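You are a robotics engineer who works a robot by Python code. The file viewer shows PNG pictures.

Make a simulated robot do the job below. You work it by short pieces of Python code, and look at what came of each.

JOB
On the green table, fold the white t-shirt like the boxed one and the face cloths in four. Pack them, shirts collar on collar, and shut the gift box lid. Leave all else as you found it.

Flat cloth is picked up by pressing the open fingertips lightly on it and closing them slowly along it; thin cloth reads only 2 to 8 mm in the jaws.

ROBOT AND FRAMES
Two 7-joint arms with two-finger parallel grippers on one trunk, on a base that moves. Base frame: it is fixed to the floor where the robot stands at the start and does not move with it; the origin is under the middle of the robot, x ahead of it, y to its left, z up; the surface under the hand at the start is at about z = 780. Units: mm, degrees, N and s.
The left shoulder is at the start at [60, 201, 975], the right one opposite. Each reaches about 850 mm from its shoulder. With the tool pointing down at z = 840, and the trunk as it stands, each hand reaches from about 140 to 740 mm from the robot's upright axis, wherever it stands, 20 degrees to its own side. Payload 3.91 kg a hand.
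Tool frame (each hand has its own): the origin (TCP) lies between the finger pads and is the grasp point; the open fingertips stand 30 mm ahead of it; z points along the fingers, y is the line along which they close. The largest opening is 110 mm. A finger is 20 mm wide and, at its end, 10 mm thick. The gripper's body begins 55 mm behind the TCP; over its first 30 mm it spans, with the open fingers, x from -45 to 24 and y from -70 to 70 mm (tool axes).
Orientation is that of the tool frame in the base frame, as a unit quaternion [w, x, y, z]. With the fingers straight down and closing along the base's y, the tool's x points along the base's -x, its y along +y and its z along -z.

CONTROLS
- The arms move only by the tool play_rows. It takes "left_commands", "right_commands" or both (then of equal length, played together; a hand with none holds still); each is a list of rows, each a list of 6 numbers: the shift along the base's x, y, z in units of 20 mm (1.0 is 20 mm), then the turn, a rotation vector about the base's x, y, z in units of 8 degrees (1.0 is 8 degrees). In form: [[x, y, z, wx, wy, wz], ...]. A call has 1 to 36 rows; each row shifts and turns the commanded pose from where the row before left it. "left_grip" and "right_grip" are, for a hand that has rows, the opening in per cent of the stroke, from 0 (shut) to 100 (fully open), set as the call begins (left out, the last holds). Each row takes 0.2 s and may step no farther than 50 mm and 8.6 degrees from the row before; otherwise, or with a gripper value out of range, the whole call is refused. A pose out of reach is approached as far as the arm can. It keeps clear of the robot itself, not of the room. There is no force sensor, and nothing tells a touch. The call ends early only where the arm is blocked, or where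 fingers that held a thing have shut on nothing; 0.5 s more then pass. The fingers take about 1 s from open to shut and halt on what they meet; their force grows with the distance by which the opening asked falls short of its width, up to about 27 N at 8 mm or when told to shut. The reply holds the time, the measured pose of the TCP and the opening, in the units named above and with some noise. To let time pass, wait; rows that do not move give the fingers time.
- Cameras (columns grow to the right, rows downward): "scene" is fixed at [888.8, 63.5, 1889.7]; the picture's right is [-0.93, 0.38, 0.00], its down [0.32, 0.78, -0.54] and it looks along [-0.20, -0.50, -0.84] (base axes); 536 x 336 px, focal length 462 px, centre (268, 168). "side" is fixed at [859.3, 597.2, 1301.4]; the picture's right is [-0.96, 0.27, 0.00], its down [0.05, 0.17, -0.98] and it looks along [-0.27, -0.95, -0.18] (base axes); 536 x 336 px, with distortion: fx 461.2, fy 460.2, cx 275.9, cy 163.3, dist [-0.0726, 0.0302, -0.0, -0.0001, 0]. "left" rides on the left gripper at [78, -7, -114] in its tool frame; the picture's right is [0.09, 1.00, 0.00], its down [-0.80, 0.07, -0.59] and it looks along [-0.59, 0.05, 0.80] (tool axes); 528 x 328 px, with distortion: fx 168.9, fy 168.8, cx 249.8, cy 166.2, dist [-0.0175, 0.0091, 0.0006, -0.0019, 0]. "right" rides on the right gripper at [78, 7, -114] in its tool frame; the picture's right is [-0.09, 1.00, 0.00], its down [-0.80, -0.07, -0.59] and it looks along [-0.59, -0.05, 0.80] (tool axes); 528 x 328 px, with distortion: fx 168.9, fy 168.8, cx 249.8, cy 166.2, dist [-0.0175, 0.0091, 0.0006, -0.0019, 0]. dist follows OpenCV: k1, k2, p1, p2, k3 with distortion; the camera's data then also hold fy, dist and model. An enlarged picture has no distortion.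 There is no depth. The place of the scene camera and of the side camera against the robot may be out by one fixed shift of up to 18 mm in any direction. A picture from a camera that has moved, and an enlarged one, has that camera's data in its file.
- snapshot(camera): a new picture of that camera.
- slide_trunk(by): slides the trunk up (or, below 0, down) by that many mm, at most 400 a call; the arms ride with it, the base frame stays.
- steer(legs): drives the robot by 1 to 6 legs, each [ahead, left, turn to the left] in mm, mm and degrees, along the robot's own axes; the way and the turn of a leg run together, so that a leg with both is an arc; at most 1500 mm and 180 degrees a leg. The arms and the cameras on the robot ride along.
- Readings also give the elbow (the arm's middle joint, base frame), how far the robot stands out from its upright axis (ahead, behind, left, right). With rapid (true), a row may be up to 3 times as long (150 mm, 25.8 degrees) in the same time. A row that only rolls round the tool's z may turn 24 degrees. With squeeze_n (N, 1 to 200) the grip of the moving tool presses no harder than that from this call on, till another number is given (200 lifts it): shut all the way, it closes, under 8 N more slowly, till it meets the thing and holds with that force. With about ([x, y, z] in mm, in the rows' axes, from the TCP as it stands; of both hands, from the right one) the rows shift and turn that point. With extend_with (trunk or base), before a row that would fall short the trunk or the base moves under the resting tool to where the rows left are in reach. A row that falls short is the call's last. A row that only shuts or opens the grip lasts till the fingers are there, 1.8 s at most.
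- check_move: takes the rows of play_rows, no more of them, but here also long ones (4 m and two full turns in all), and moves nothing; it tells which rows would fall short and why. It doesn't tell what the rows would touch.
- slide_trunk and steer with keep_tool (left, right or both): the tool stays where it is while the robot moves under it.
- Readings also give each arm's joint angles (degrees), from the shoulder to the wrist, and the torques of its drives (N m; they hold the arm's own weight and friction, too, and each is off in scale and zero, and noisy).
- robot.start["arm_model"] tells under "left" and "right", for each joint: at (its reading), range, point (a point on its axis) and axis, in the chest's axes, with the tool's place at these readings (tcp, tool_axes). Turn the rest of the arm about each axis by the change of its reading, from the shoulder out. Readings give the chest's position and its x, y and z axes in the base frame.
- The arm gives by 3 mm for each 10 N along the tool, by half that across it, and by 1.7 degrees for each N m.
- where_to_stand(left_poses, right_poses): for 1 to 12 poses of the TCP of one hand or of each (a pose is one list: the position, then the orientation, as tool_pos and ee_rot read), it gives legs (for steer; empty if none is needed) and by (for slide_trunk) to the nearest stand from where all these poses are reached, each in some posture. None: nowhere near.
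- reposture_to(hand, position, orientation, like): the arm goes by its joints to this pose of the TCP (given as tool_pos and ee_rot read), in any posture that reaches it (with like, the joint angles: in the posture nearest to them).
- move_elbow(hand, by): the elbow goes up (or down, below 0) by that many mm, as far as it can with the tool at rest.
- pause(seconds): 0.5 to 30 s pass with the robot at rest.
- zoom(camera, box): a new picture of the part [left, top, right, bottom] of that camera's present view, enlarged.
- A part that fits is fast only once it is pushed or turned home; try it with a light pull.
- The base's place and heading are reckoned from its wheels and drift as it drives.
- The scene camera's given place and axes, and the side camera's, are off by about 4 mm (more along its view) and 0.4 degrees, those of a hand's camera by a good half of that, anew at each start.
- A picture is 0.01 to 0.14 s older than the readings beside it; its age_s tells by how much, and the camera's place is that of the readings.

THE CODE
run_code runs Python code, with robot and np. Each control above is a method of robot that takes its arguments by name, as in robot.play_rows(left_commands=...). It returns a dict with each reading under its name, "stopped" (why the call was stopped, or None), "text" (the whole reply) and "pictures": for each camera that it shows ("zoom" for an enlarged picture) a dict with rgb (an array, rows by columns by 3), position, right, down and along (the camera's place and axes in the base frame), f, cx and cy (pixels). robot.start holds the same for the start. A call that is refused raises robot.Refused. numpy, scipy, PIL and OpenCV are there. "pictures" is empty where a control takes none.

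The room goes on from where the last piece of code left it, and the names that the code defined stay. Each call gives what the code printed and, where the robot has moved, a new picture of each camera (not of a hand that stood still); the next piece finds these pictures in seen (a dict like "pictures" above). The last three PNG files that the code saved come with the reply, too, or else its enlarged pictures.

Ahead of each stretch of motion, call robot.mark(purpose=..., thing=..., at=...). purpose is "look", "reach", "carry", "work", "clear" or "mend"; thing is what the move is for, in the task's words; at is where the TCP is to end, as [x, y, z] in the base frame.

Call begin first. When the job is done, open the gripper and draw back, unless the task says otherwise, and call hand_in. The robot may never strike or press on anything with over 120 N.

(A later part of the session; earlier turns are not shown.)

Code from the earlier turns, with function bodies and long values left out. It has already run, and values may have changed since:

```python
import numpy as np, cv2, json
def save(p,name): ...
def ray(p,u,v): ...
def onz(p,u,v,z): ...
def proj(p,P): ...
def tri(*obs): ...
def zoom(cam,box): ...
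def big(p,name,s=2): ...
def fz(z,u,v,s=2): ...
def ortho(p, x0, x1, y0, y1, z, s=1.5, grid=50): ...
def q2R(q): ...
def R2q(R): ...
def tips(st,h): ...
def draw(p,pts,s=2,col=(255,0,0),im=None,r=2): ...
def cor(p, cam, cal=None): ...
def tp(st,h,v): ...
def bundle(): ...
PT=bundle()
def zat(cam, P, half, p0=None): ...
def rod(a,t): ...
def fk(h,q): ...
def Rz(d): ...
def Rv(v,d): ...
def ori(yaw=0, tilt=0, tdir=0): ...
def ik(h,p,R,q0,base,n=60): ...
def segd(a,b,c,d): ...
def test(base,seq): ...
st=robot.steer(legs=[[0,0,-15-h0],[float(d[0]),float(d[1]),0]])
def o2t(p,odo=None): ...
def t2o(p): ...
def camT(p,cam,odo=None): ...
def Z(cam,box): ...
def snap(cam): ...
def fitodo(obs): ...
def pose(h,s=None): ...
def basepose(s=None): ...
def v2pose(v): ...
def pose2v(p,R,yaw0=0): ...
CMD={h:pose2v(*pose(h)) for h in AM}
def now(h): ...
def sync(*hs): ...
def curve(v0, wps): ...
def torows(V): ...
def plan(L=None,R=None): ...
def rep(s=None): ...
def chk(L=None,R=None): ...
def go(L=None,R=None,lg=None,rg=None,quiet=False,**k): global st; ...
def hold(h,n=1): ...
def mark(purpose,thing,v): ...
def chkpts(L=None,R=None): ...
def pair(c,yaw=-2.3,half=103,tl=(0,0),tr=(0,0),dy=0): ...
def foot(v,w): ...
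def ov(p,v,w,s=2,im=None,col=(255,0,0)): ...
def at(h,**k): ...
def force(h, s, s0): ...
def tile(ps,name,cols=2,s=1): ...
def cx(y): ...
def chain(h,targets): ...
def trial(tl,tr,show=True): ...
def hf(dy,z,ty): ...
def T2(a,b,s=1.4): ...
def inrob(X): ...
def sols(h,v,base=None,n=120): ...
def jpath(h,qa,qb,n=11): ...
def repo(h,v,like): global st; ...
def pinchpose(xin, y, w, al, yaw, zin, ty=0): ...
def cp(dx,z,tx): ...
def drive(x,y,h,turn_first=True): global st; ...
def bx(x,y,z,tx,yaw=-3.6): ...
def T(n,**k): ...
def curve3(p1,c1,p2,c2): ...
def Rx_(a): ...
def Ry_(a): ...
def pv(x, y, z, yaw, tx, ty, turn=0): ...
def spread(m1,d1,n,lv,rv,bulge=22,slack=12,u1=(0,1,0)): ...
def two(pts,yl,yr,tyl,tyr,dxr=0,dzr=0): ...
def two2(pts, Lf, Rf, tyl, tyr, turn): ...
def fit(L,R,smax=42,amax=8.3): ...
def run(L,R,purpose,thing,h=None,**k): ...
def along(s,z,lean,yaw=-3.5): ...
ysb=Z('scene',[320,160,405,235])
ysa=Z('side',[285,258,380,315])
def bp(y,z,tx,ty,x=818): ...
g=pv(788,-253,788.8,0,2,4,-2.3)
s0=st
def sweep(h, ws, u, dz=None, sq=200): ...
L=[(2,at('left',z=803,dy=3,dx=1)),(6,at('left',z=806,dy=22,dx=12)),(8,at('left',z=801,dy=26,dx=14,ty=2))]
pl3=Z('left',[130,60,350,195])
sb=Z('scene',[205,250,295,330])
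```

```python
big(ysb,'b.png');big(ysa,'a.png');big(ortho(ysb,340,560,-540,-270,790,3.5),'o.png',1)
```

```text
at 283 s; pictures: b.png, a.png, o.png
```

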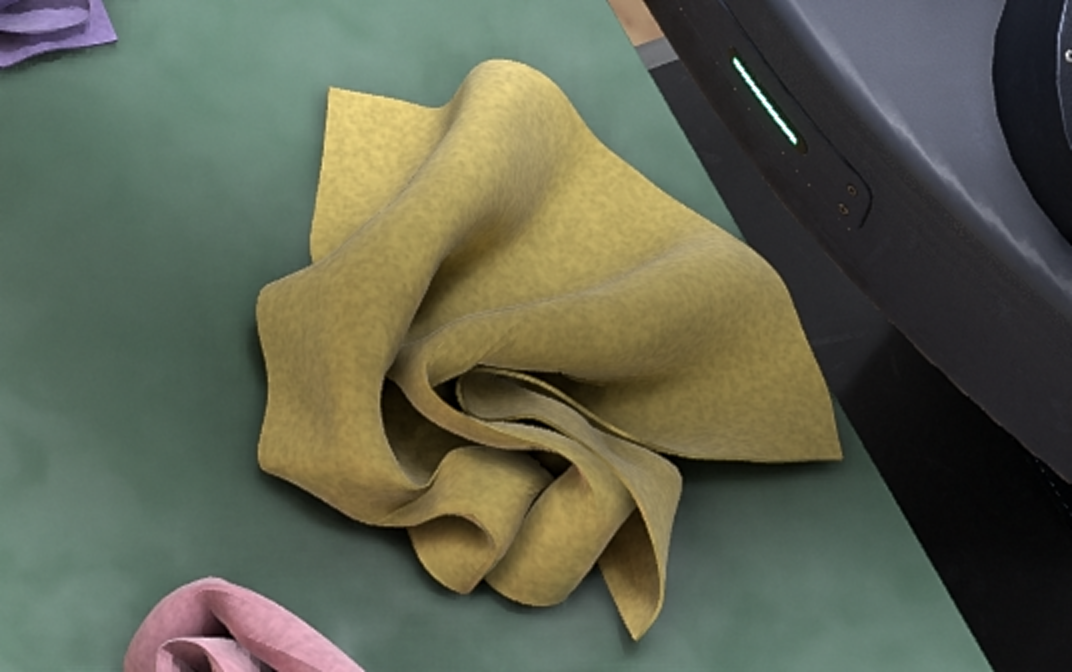

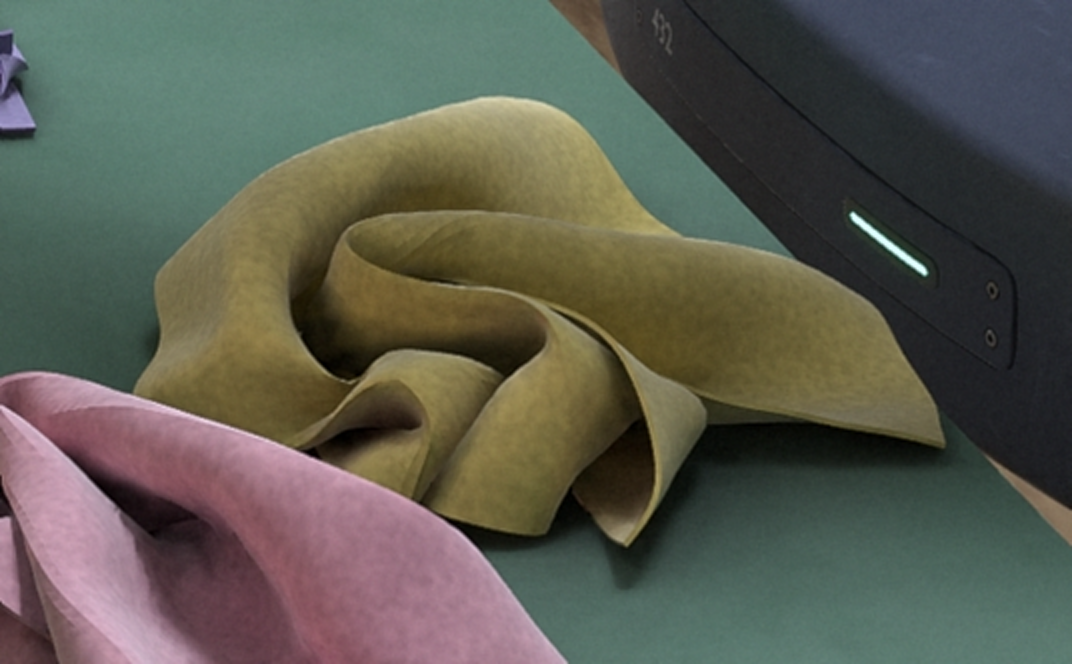

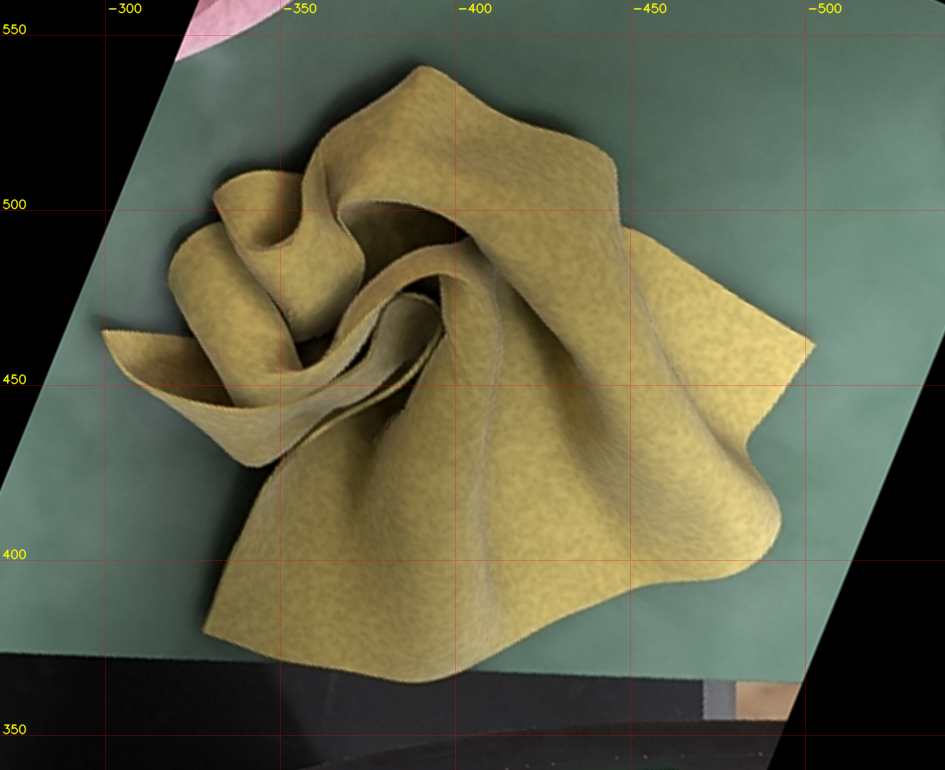

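```python
Y1=T('Y1',ysb=(842,460),ysa=(944,447));print(onz(*fz(ysb,330,87),781.5),PT['ye2'])
E=curve3(ysa,[(935,400),(905,355),(880,310),(820,275)],ysb,[(842,460),(832,395),(812,340),(790,295),(765,262),(720,228)])
E=curve3(ysa,[(880,430),(820,418),(760,403)],ysb,[(842,460),(780,461),(700,457),(650,448),(600,418)])
print(onz(*fz(ysb,400,98),782),onz(*fz(ysb,440,107),782),onz(*fz(ysb,311,230),782))
gl=pv(384,-349,800,-102,0,0);gr=pv(454,-490,800,143,0,0)
for h,v in(('left',gl),('right',gr)):
    q,e,pts=ik(h,*v2pose(v),st[h+'_joint angles'],basepose(),n=200);print(h,q.round(),e.round(1),pts[3].round())
chkpts([at('left',z=930),pv(600,-300,950,-50,0,0),pv(384,-349,900,-102,0,0),gl,pv(384,-349,778,-102,0,0)],[CMD['right'],pv(470,-650,920,100,0,5),pv(454,-490,900,143,0,0),gr,pv(454,-490,778,143,0,0)])
```

```text
Y1 [375.0, -331.0, 781.0] [0.1, 0.1]
[ 457.97973065 -507.24907353  781.5       ] [ 458.21536435 -506.82042426  782.54471972]
[ 372. -343.  785.] 0.0
[ 360. -379.  777.] 0.0
[ 363. -386.  786.] 0.0
[ 368. -406.  786.] 0.0
[ 389. -334.  785.] 0.0
[ 402. -338.  788.] 0.2
[ 414. -342.  791.] 0.3
[ 439.51479275 -494.94446141  782.        ] [ 429.34917897 -487.1778546   782.        ] [ 487.410009  -462.0891578  782.       ]
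left [ -8.  11.   9. 146. -38.  36. -52.] 0.1 [ 268. -209. 1289.]
right [ -6.  51.  47. 116. -58.  61. -51.] 0.1 [ 463. -763. 1186.]
every row is in reach
at 283 s; pictures: scene, side
```

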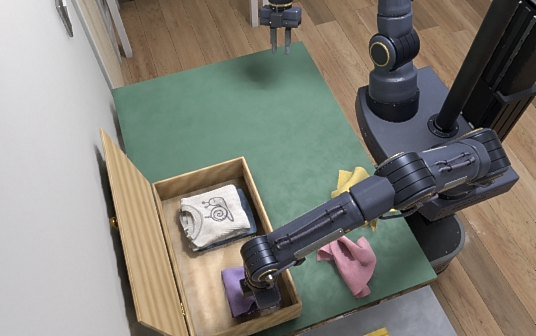

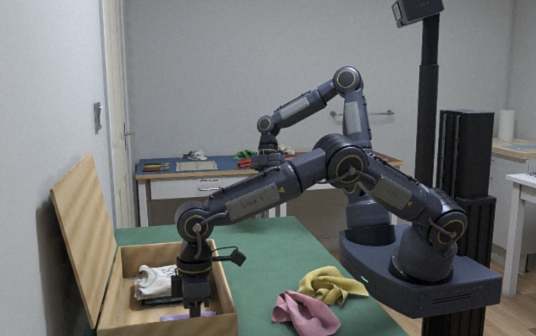

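```python
e=at('left',dx=-3,z=799)
mark('clear','purple face cloth',at('left',dy=15,z=900))
go([(2,e)],None,lg=18,quiet=True)
gl=pv(382.7,-346.3,810,-104,0,0);gr=pv(453,-490.7,810,147,0,0)
L=[(3,at('left',dy=17,z=798,ty=4)),(5,at('left',dy=19,z=825,ty=4)),(8,pv(780,-235,915,-10,5,2)),(14,pv(590,-290,940,-50,2,0)),(20,pv(400,-342,890,-95,0,0)),(25,gl)]
R=[(5,at('right',dyaw=12,dy=15)),(13,pv(475,-700,920,100,3,10)),(20,pv(453,-510,885,140,0,1)),(25,gr)]
L,R=fit(L,R);c=chk(L,R)
if 'every row' in c['text']:
    V=plan(L,R)
    go(V['left'][:7],V['right'][:7],quiet=True) if False else None
    mark('reach','yellow face cloth',gl);go(L,R,rg=30,lg=20)
    pl3=Z('left',[170,60,350,175]);pr3=Z('right',[170,60,350,175])
    tile([ov(pl3,pv(382.7,-346.3,781,-104,0,0),30),ov(pr3,pv(453,-490.7,781,147,0,0),30)],'l.png',1,1)
    sb=Z('scene',[205,250,295,330]); big(sb,'b.png')
```

```text
left_commands 28 max step 39.9 7.7
right_commands 28 max step 30.8 6.2
every row is in reach
l tip [382.2, -345.8, 811.2, -103.8, -0.2, 0.0] off [-0.5, 0.5, 1.2] w 20.7 q [-11, 7, 6, 146, -34, 38, -58] tq [-2.24, -4.99, 1.01, -3.58]
r tip [452.8, -490.8, 810.3, 147.0, -0.1, 0.1] off [-0.2, -0.1, 0.3] w 28.6 q [-4, 52, 52, 116, -60, 65, -53] tq [-4.96, -12.89, 4.78, -2.77]
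t 290.1 chest z 974.5 stopped None
at 290 s; pictures: scene, right, left, side, l.png, b.png
```

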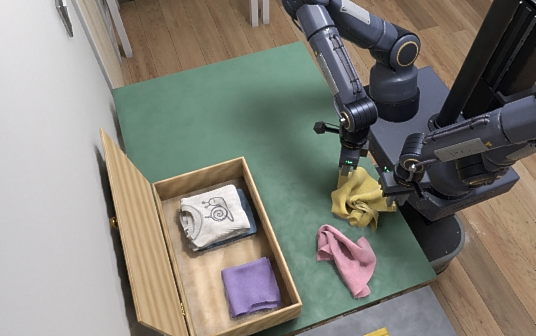

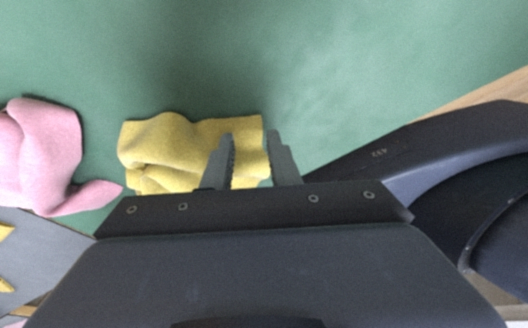

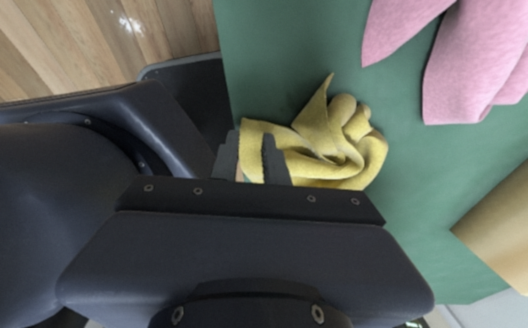

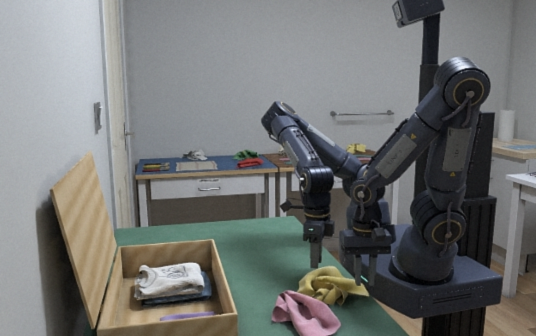

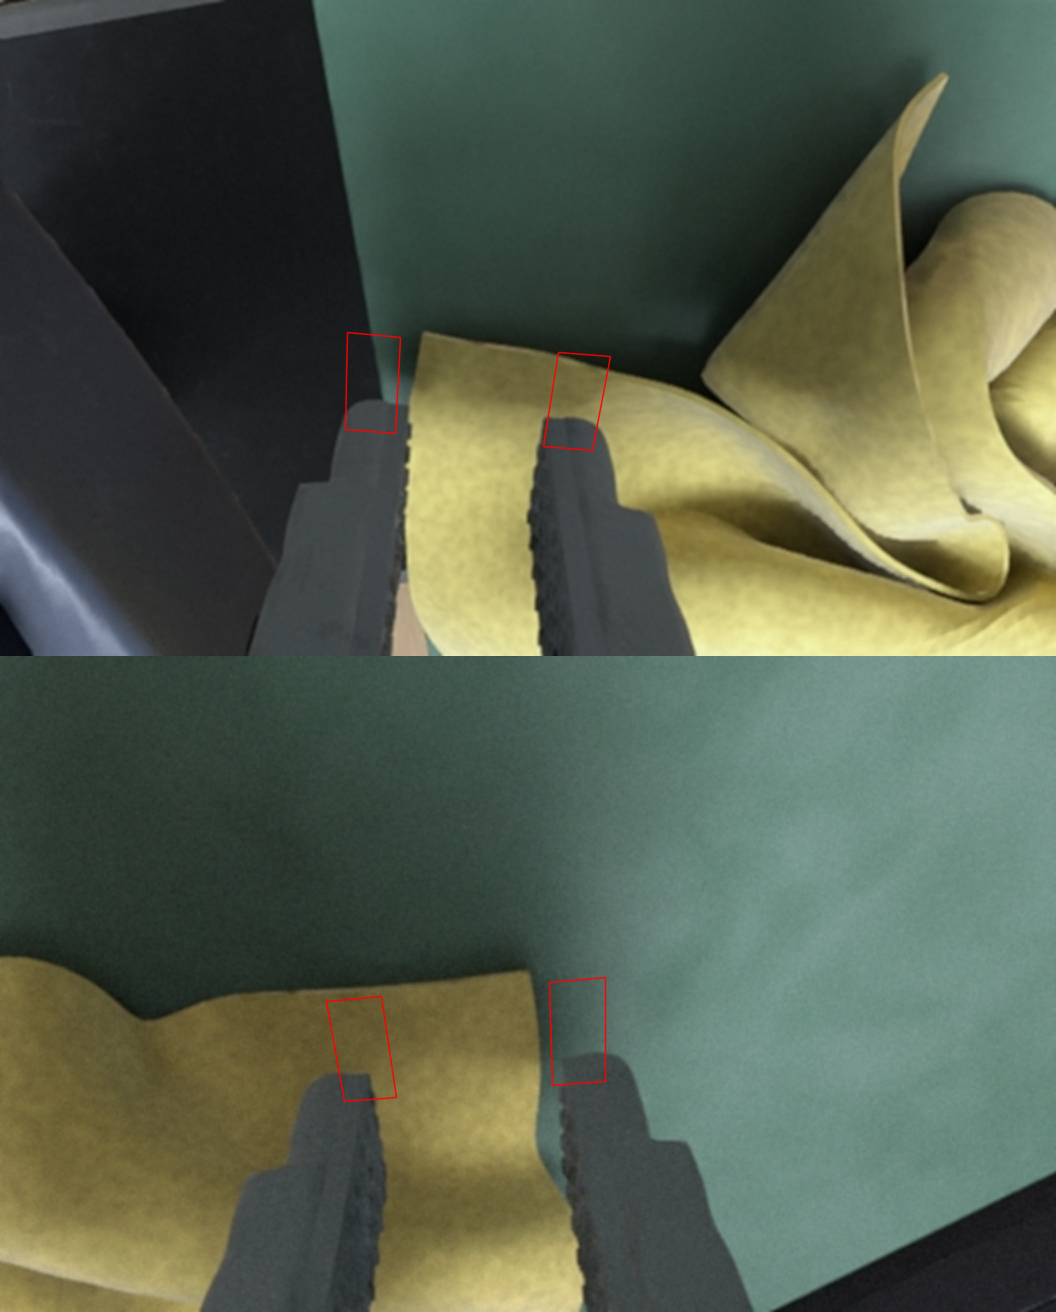

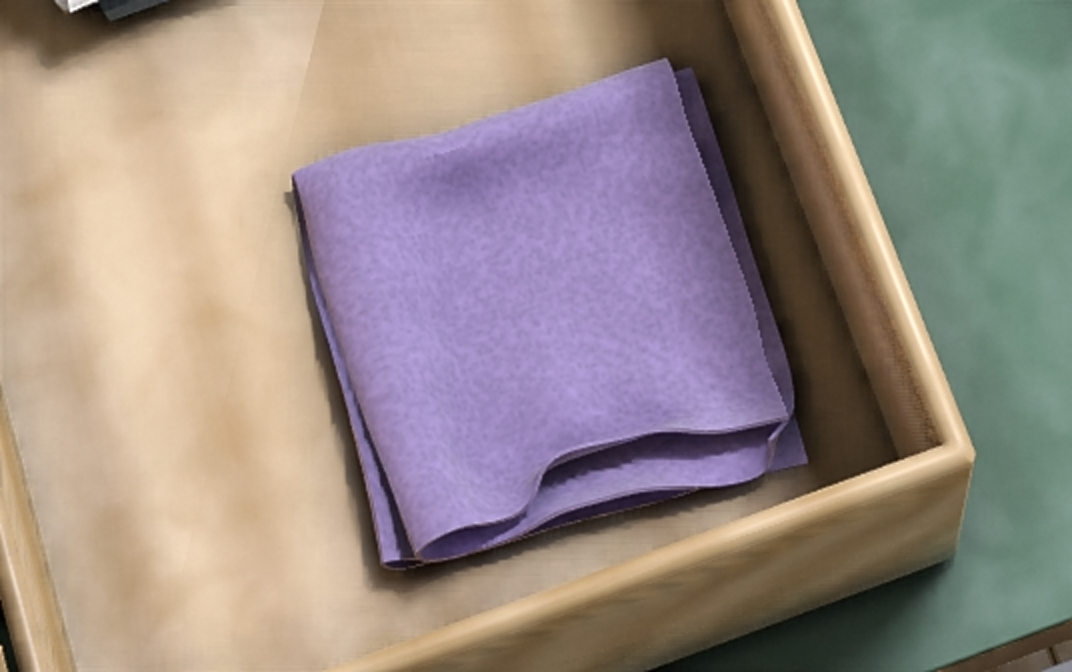

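```python
s0=st
gl=pv(382.2,-349,778.3,-104,0,0);gr=pv(451.5,-490.8,778,147,0,0)
mark('reach','yellow face cloth',gl)
go([(5,gl)],[(5,gr)],lg=30,rg=30);print(force('left',st,s0),force('right',st,s0))
a=Z('left',[180,75,340,175]);b=Z('right',[180,75,340,175])
go(hold('left',2),hold('right',2),lg=0,rg=0,squeeze_n=7.8)
pl3=Z('left',[180,75,340,175]);pr3=Z('right',[180,75,340,175]); tile([a,b,pl3,pr3],'l.png',2,1.3)
```

```text
l tip [381.6, -348.2, 781.3, -103.7, 0.3, 0.1] off [-0.6, 0.8, 3.0] w 29.9 q [-12, 15, 2, 148, -44, 30, -48] tq [-2.3, -4.91, 0.88, -1.63]
r tip [451.4, -491.3, 781.0, 146.9, -0.0, 0.4] off [-0.1, -0.5, 3.0] w 30.9 q [-5, 55, 48, 118, -64, 61, -51] tq [-4.97, -11.64, 3.63, -1.74]
t 292.1 chest z 974.6 stopped None
[ 4.   0.4 -2.4] [ 1.  -0.1  4.8]
l tip [382.1, -348.6, 781.3, -103.8, 0.2, -0.0] off [-0.1, 0.4, 3.0] w 2.7 q [-12, 15, 2, 148, -44, 30, -48] tq [-2.28, -5.03, 0.8, -1.48]
r tip [451.7, -490.4, 781.1, 146.8, 0.3, 0.2] off [0.2, 0.4, 3.1] w 3.1 q [-5, 55, 48, 118, -64, 61, -50] tq [-4.83, -11.15, 3.25, -1.16]
t 295.1 chest z 974.6 stopped None
at 295 s; pictures: scene, right, left, side, l.png
```

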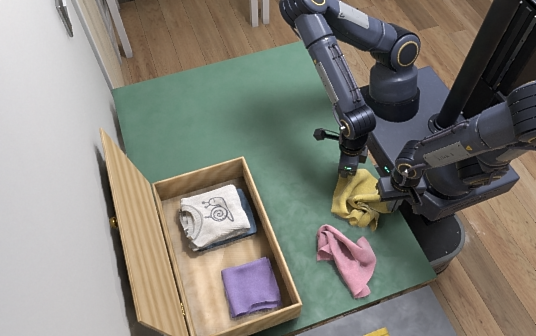

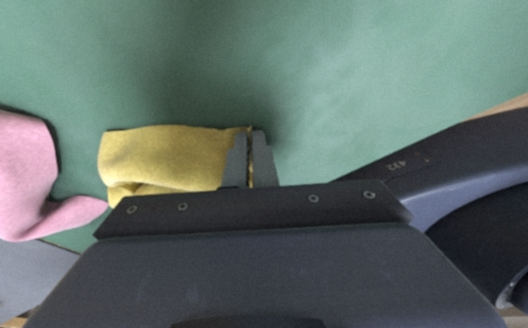

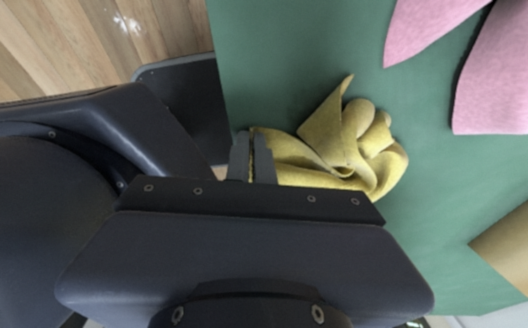

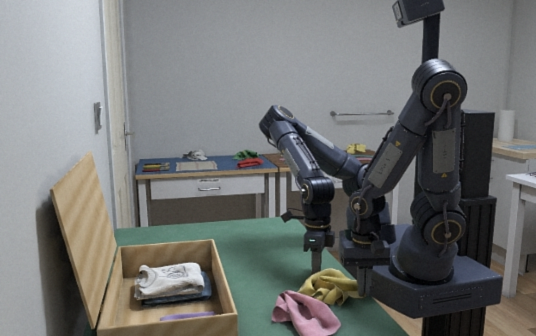

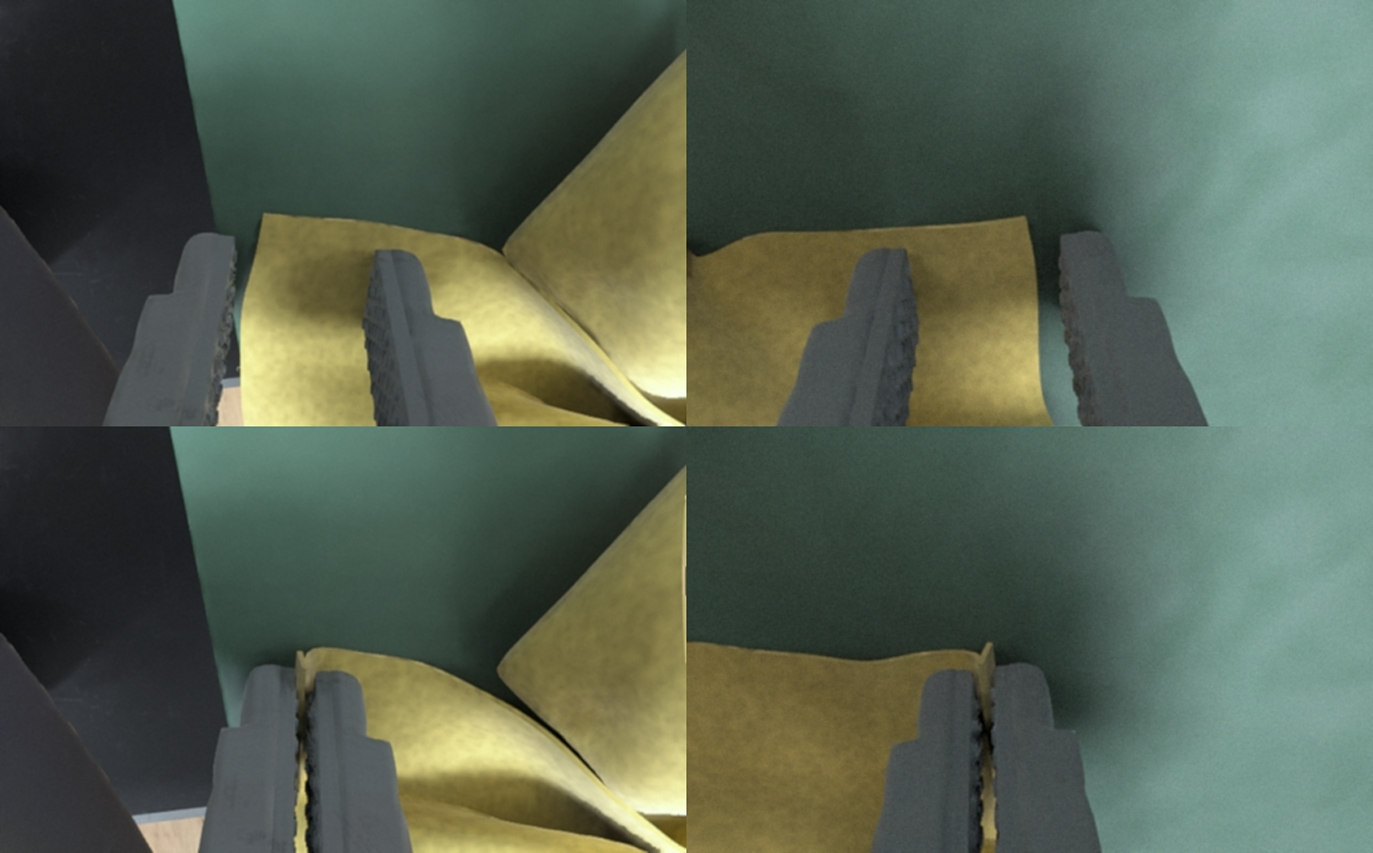

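```python
L=[(3,pv(388,-352,835,-104,0,0)),(8,pv(425,-385,950,-100,3,-2)),(13,pv(500,-480,1035,-94,6,-3)),(19,pv(590,-572,1045,-90,5,-3)),(21,pv(590,-572,1045,-90,5,-3))]
R=[(3,pv(452,-500,835,140,0,0)),(8,pv(460,-565,950,115,3,3)),(13,pv(510,-675,1035,98,6,4)),(19,pv(590,-772,1045,90,5,4)),(21,pv(590,-772,1045,90,5,4))]
V=plan(L,R);print(np.linalg.norm(V['left'][:,:3]-V['right'][:,:3],axis=1).round())
run(L,R,'work','yellow face cloth',squeeze_n=200)
sa=Z('side',[215,135,325,270]); sb=Z('scene',[240,40,350,175])
big(sa,'a.png');big(sb,'b.png')
pl=snap('left');pr=snap('right');tile([pl,pr],'l.png',1,2)
```

```text
[158. 159. 160. 161. 164. 168. 173. 178. 183. 188. 191. 192. 194. 195.
 197. 198. 199. 199. 200. 200. 200. 200.]
left_commands 21 max step 33.2 1.5
right_commands 21 max step 33.1 5.8
every row is in reach
l tip [589.2, -572.1, 1045.9, -89.9, 4.8, -3.0] off [-0.8, -0.1, 0.9] w 2.4 q [-31, 35, 19, 70, -26, 87, -39] tq [-4.71, -13.99, 2.21, -6.24]
r tip [589.7, -773.1, 1044.7, 90.1, 5.1, 3.7] off [-0.3, -1.1, -0.3] w 2.7 q [42, 16, 61, 86, -31, 87, -71] tq [-4.58, -12.3, 4.19, -4.94]
t 300.0 chest z 974.7 stopped None
at 301 s; pictures: scene, right, left, side, a.png, b.png, l.png
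```

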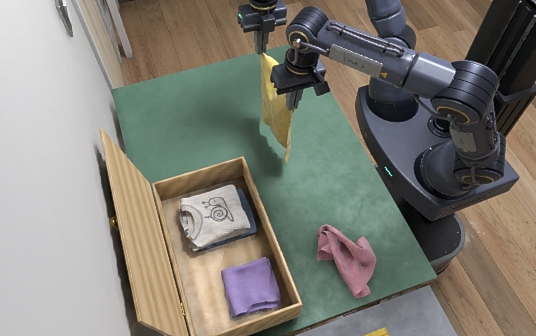

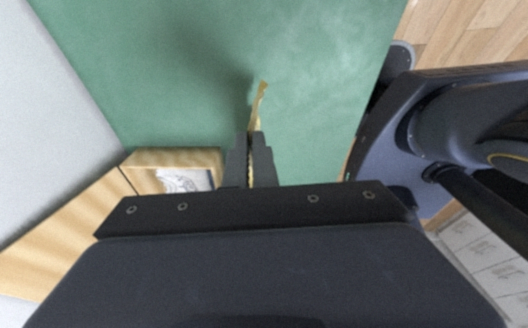

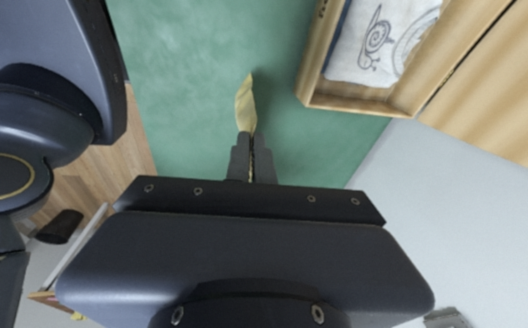

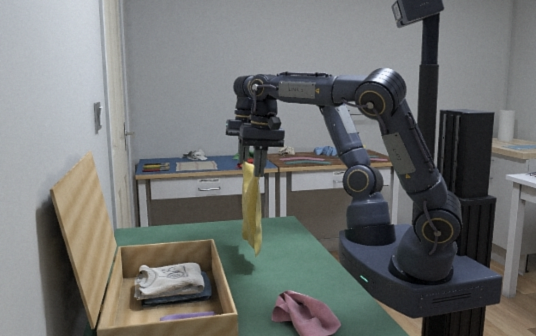

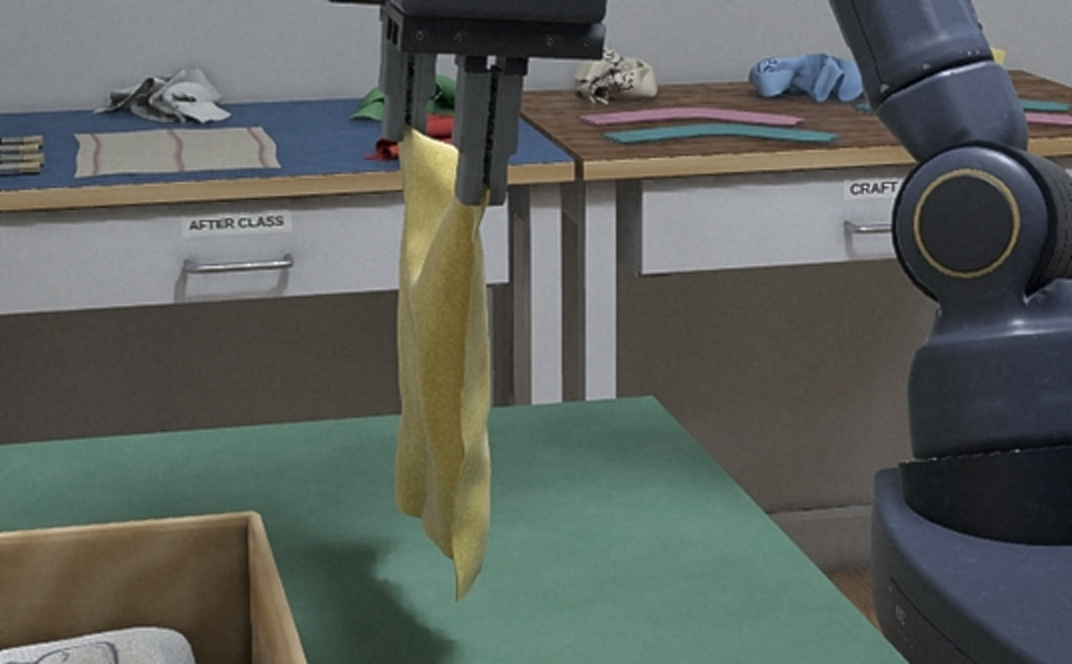

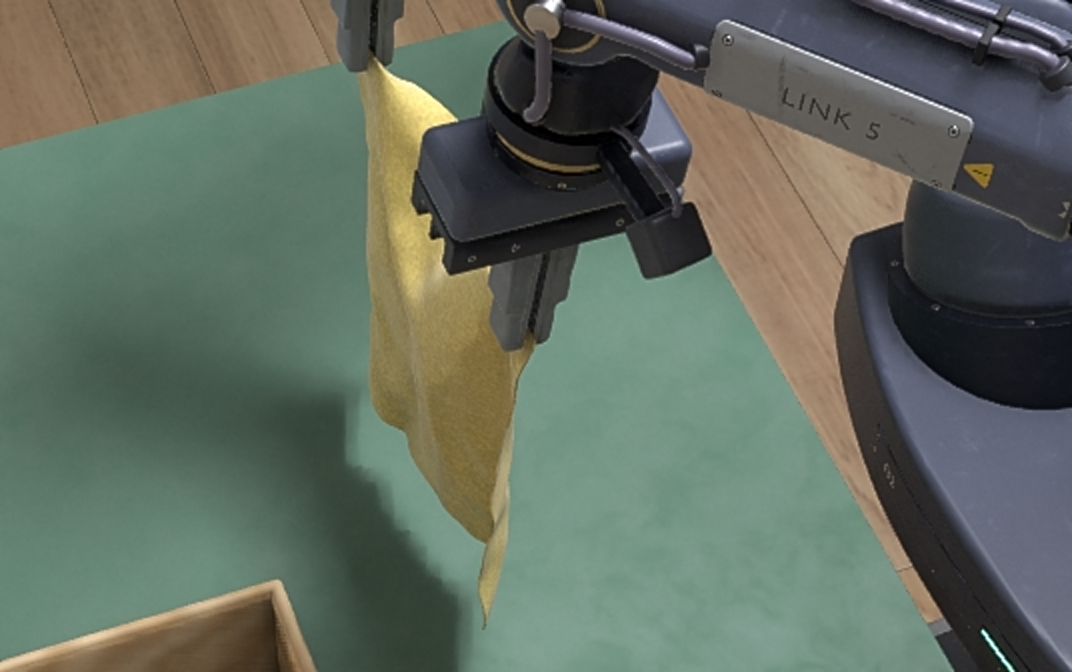

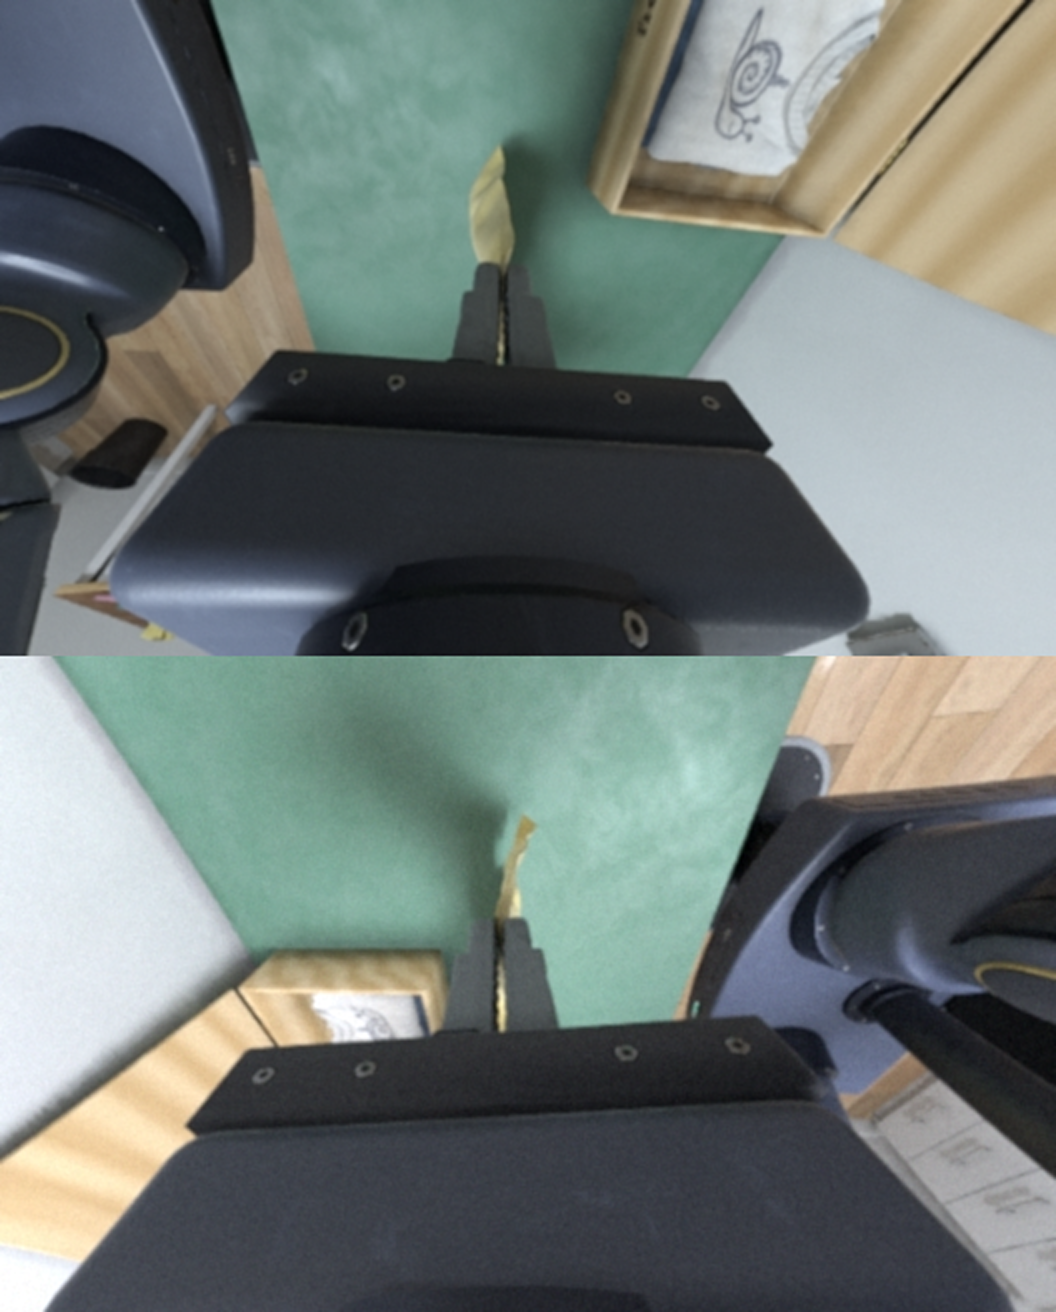

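```python
C=T('C',sa=(458,601),sb=(484,628),pl=(500,146))
for P in([585,-787,824],[575,-787,824]): print([((proj(p,np.array(P))+.5)*2).round() for p in(sa,sb,pr)])
D=T('D',sb=(373,330),pr=(535,168));D=T('D',sa=(400,455),pr=(535,168))
pr3=Z('right',[225,65,305,140]);pl3=Z('left',[210,62,290,140]);tile([pl3,pr3],'l.png',1,2)
```

```text
C [607.0, -556.0, 820.0] [1.5, 1.9, 2.7]
[array([411., 464.]), array([371., 314.]), array([523., 142.])]
[array([426., 463.]), array([386., 310.]), array([534., 142.])]
D [582.0, -768.0, 830.0] [8.2, 8.2]
D [585.0, -769.0, 836.0] [11.0, 11.0]
at 302 s; pictures: l.png
```

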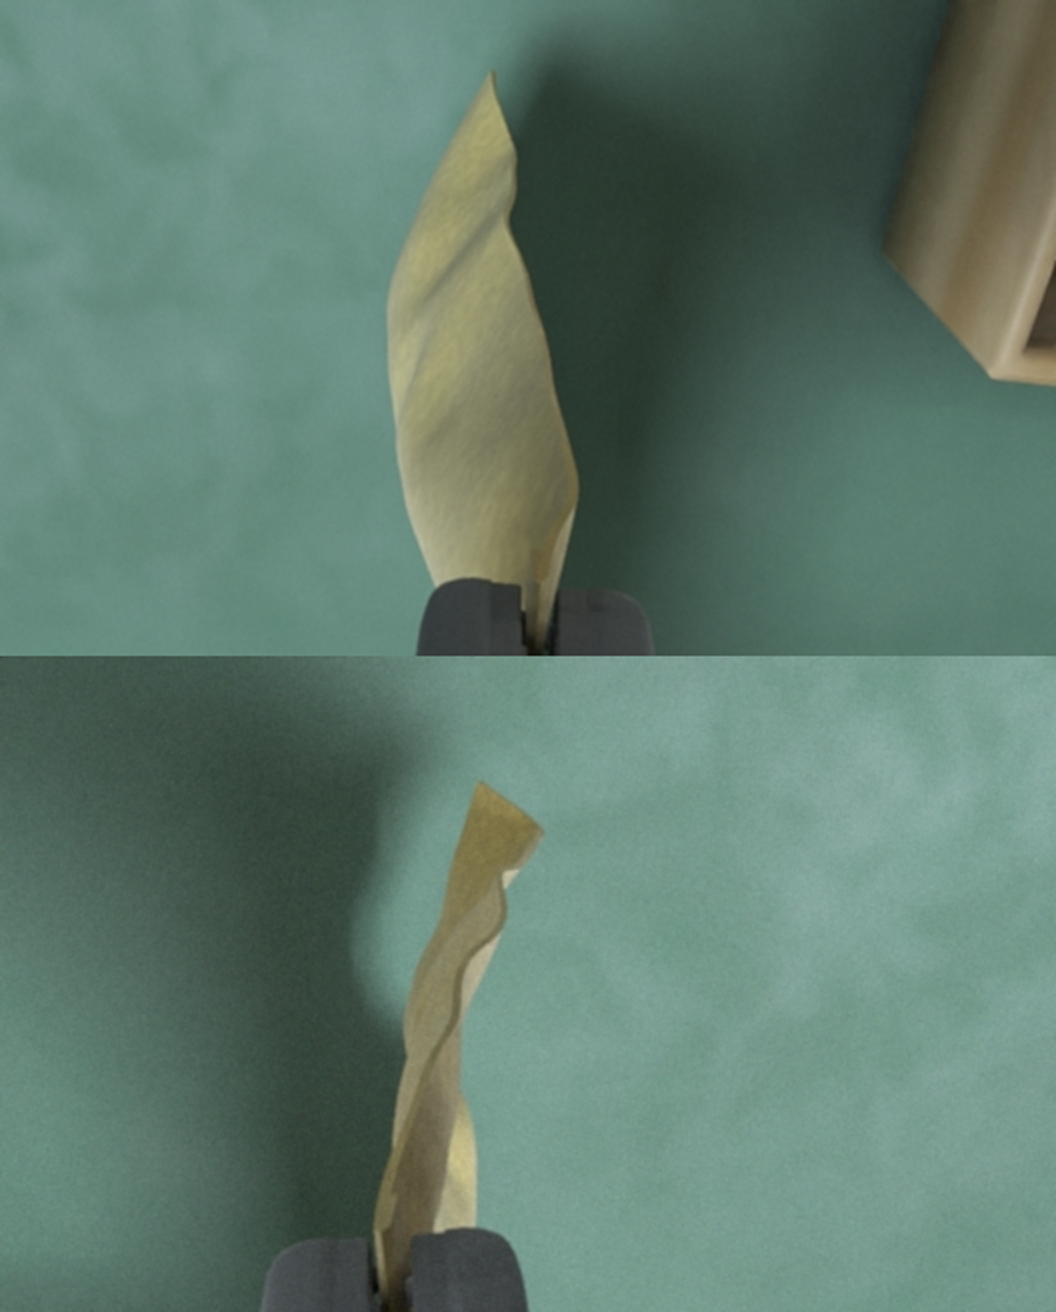

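```python
L,R=two([(3,586,1012,2),(6,550,975,3),(10,490,925,4),(14,442,892,4)],-566,-778,-3,4)
run(L,R,'work','yellow face cloth')
sa=Z('side',[230,190,340,280]); sb=Z('scene',[240,80,360,190])
big(sa,'a.png');big(sb,'b.png')
pl=snap('left');pr=snap('right');tile([pl,pr],'l.png',1,2)
```

```text
left_commands 14 max step 20.7 1.3
right_commands 14 max step 20.7 1.3
every row is in reach
l tip [441.4, -565.9, 893.5, -90.0, 3.8, -2.8] off [-0.6, 0.1, 1.5] w 2.4 q [-36, 28, 20, 114, -27, 56, -18] tq [-3.52, -9.56, 1.89, -5.61]
r tip [441.7, -778.1, 892.2, 90.1, 3.8, 3.8] off [-0.3, -0.1, 0.2] w 2.7 q [61, -12, 50, 130, -7, 52, -98] tq [-2.0, -4.38, 1.15, -5.34]
t 305.3 chest z 974.0 stopped None
at 306 s; pictures: scene, right, left, side, a.png, b.png, l.png
```

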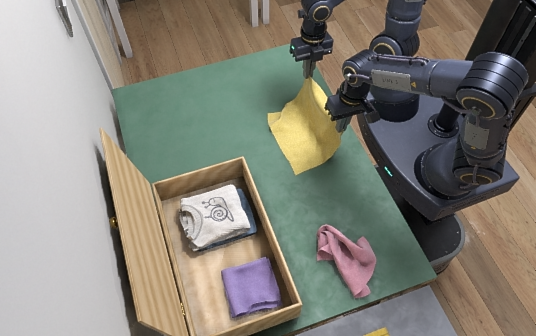

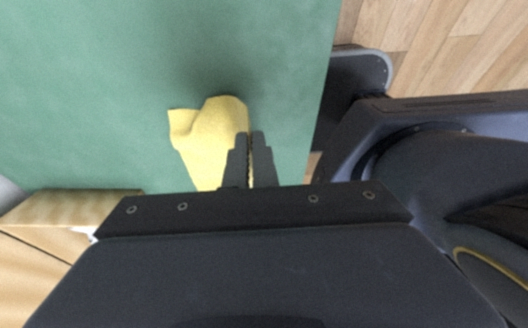

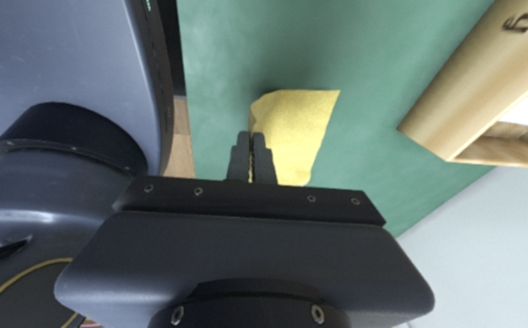

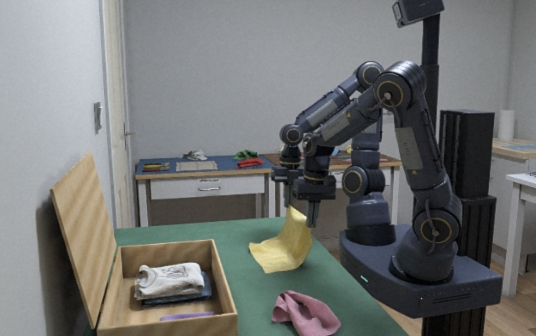

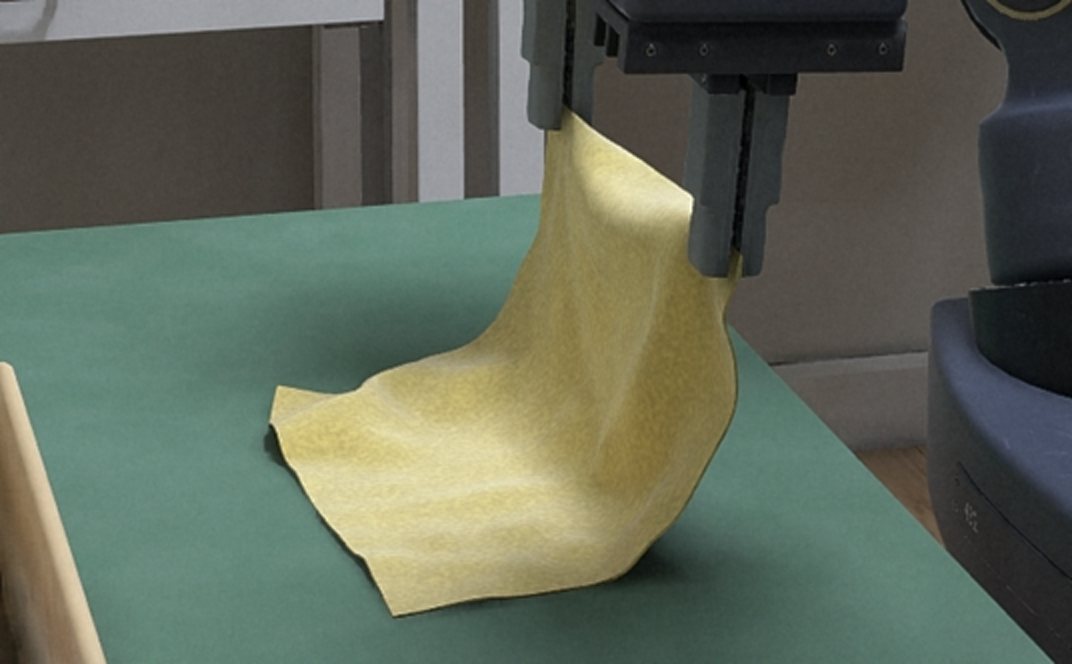

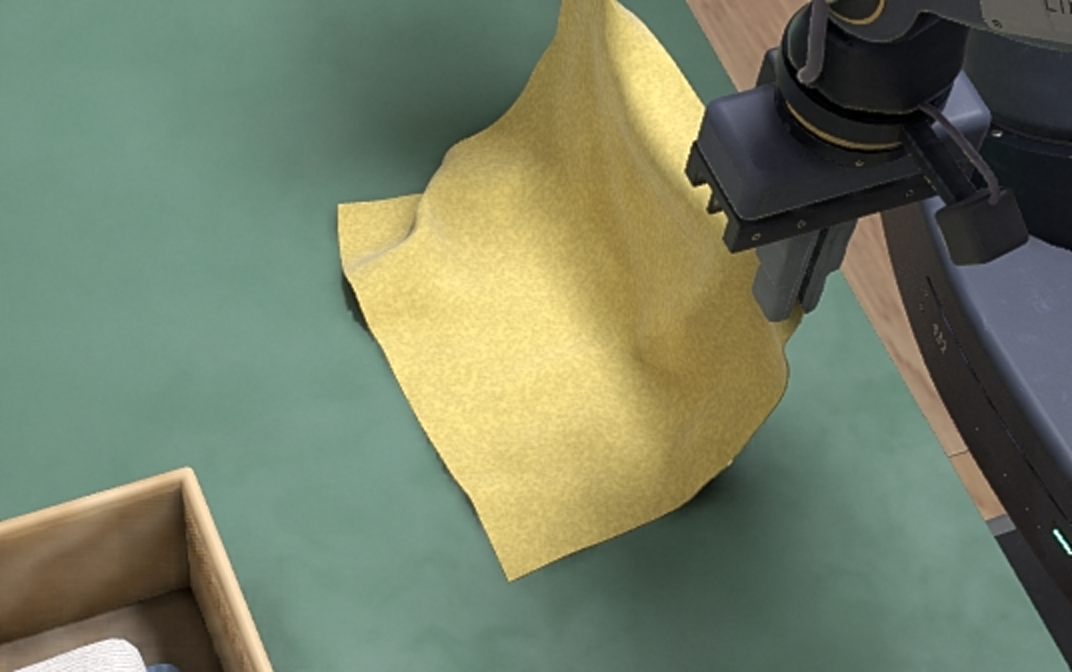

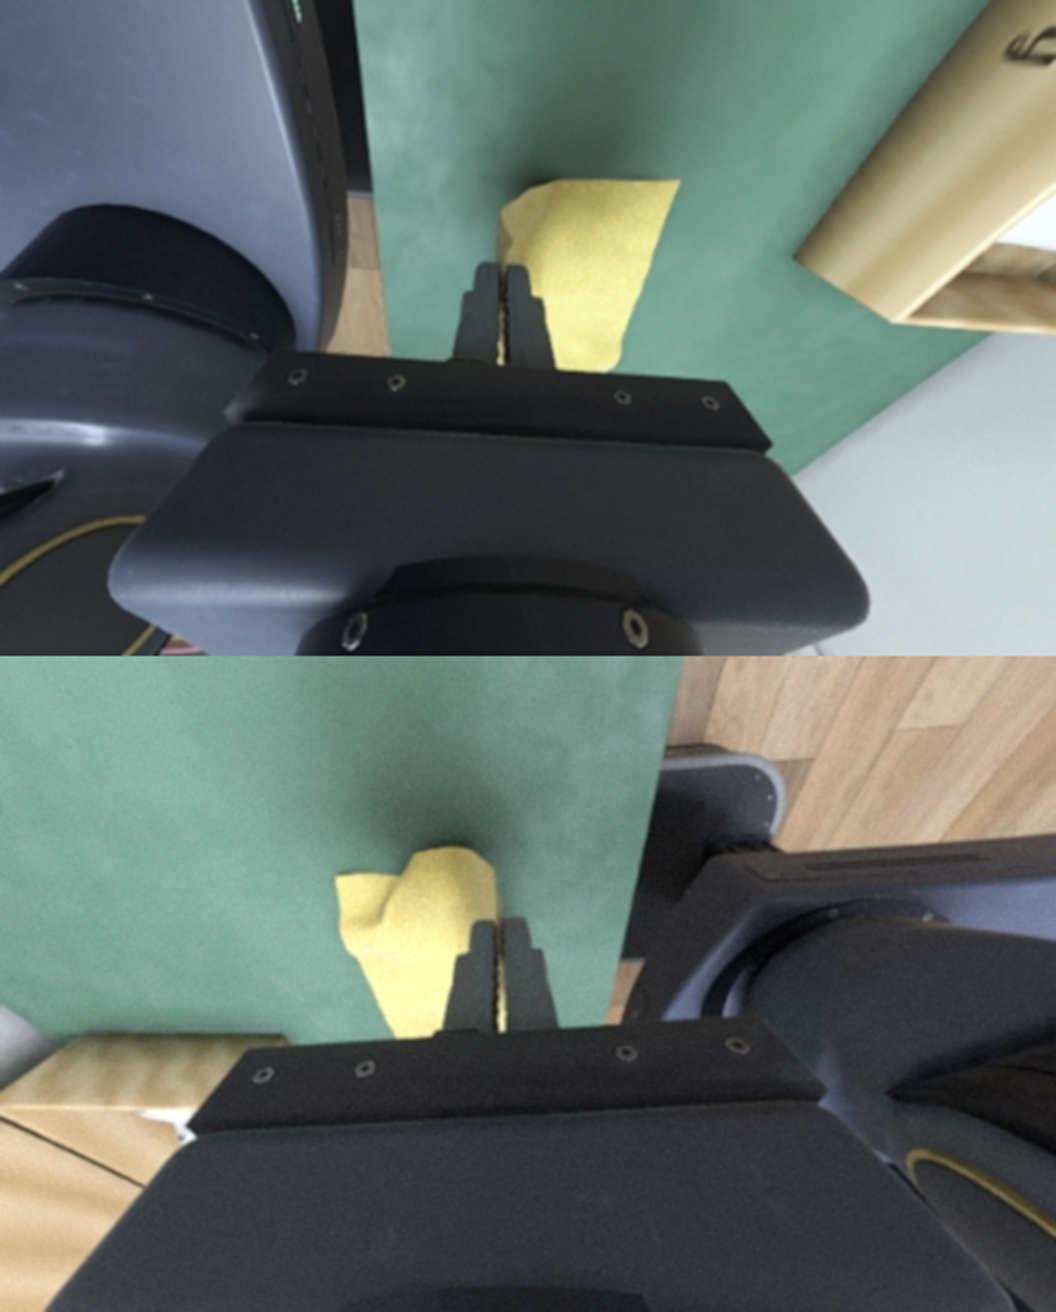

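```python
C=T('C',sa=(393,616),sb=(509,581),pl=(680,181)); D=T('D',sa=(277,385),sb=(337,205),pr=(335,219));print(np.linalg.norm(C-D))
L,R=two([(5,412,880,4)],-565,-779,-3,4)
run(L,R,'work','yellow face cloth')
sa=Z('side',[230,190,340,280]); sb=Z('scene',[240,80,360,190])
big(sa,'a.png');big(sb,'b.png')
pl=snap('left');pr=snap('right');tile([pl,pr],'l.png',1,2)
```

```text
C [580.0, -540.0, 777.0] [0.5, 0.2, 0.7]
D [572.0, -773.0, 784.0] [0.7, 0.4, 0.3]
232.50590668645367
left_commands 5 max step 8.3 0.0
right_commands 5 max step 8.3 0.0
every row is in reach
l tip [411.0, -564.3, 881.5, -90.0, 3.8, -2.8] off [-1.0, 0.7, 1.5] w 2.4 q [-38, 27, 20, 118, -27, 52, -13] tq [-3.42, -8.81, 1.54, -5.12]
r tip [411.2, -778.9, 880.6, 90.1, 3.7, 3.9] off [-0.8, 0.1, 0.6] w 2.7 q [58, -17, 43, 135, -4, 49, -104] tq [-1.03, -3.55, 1.08, -5.15]
t 307.2 chest z 974.0 stopped None
at 307 s; pictures: scene, right, left, side, a.png, b.png, l.png
```

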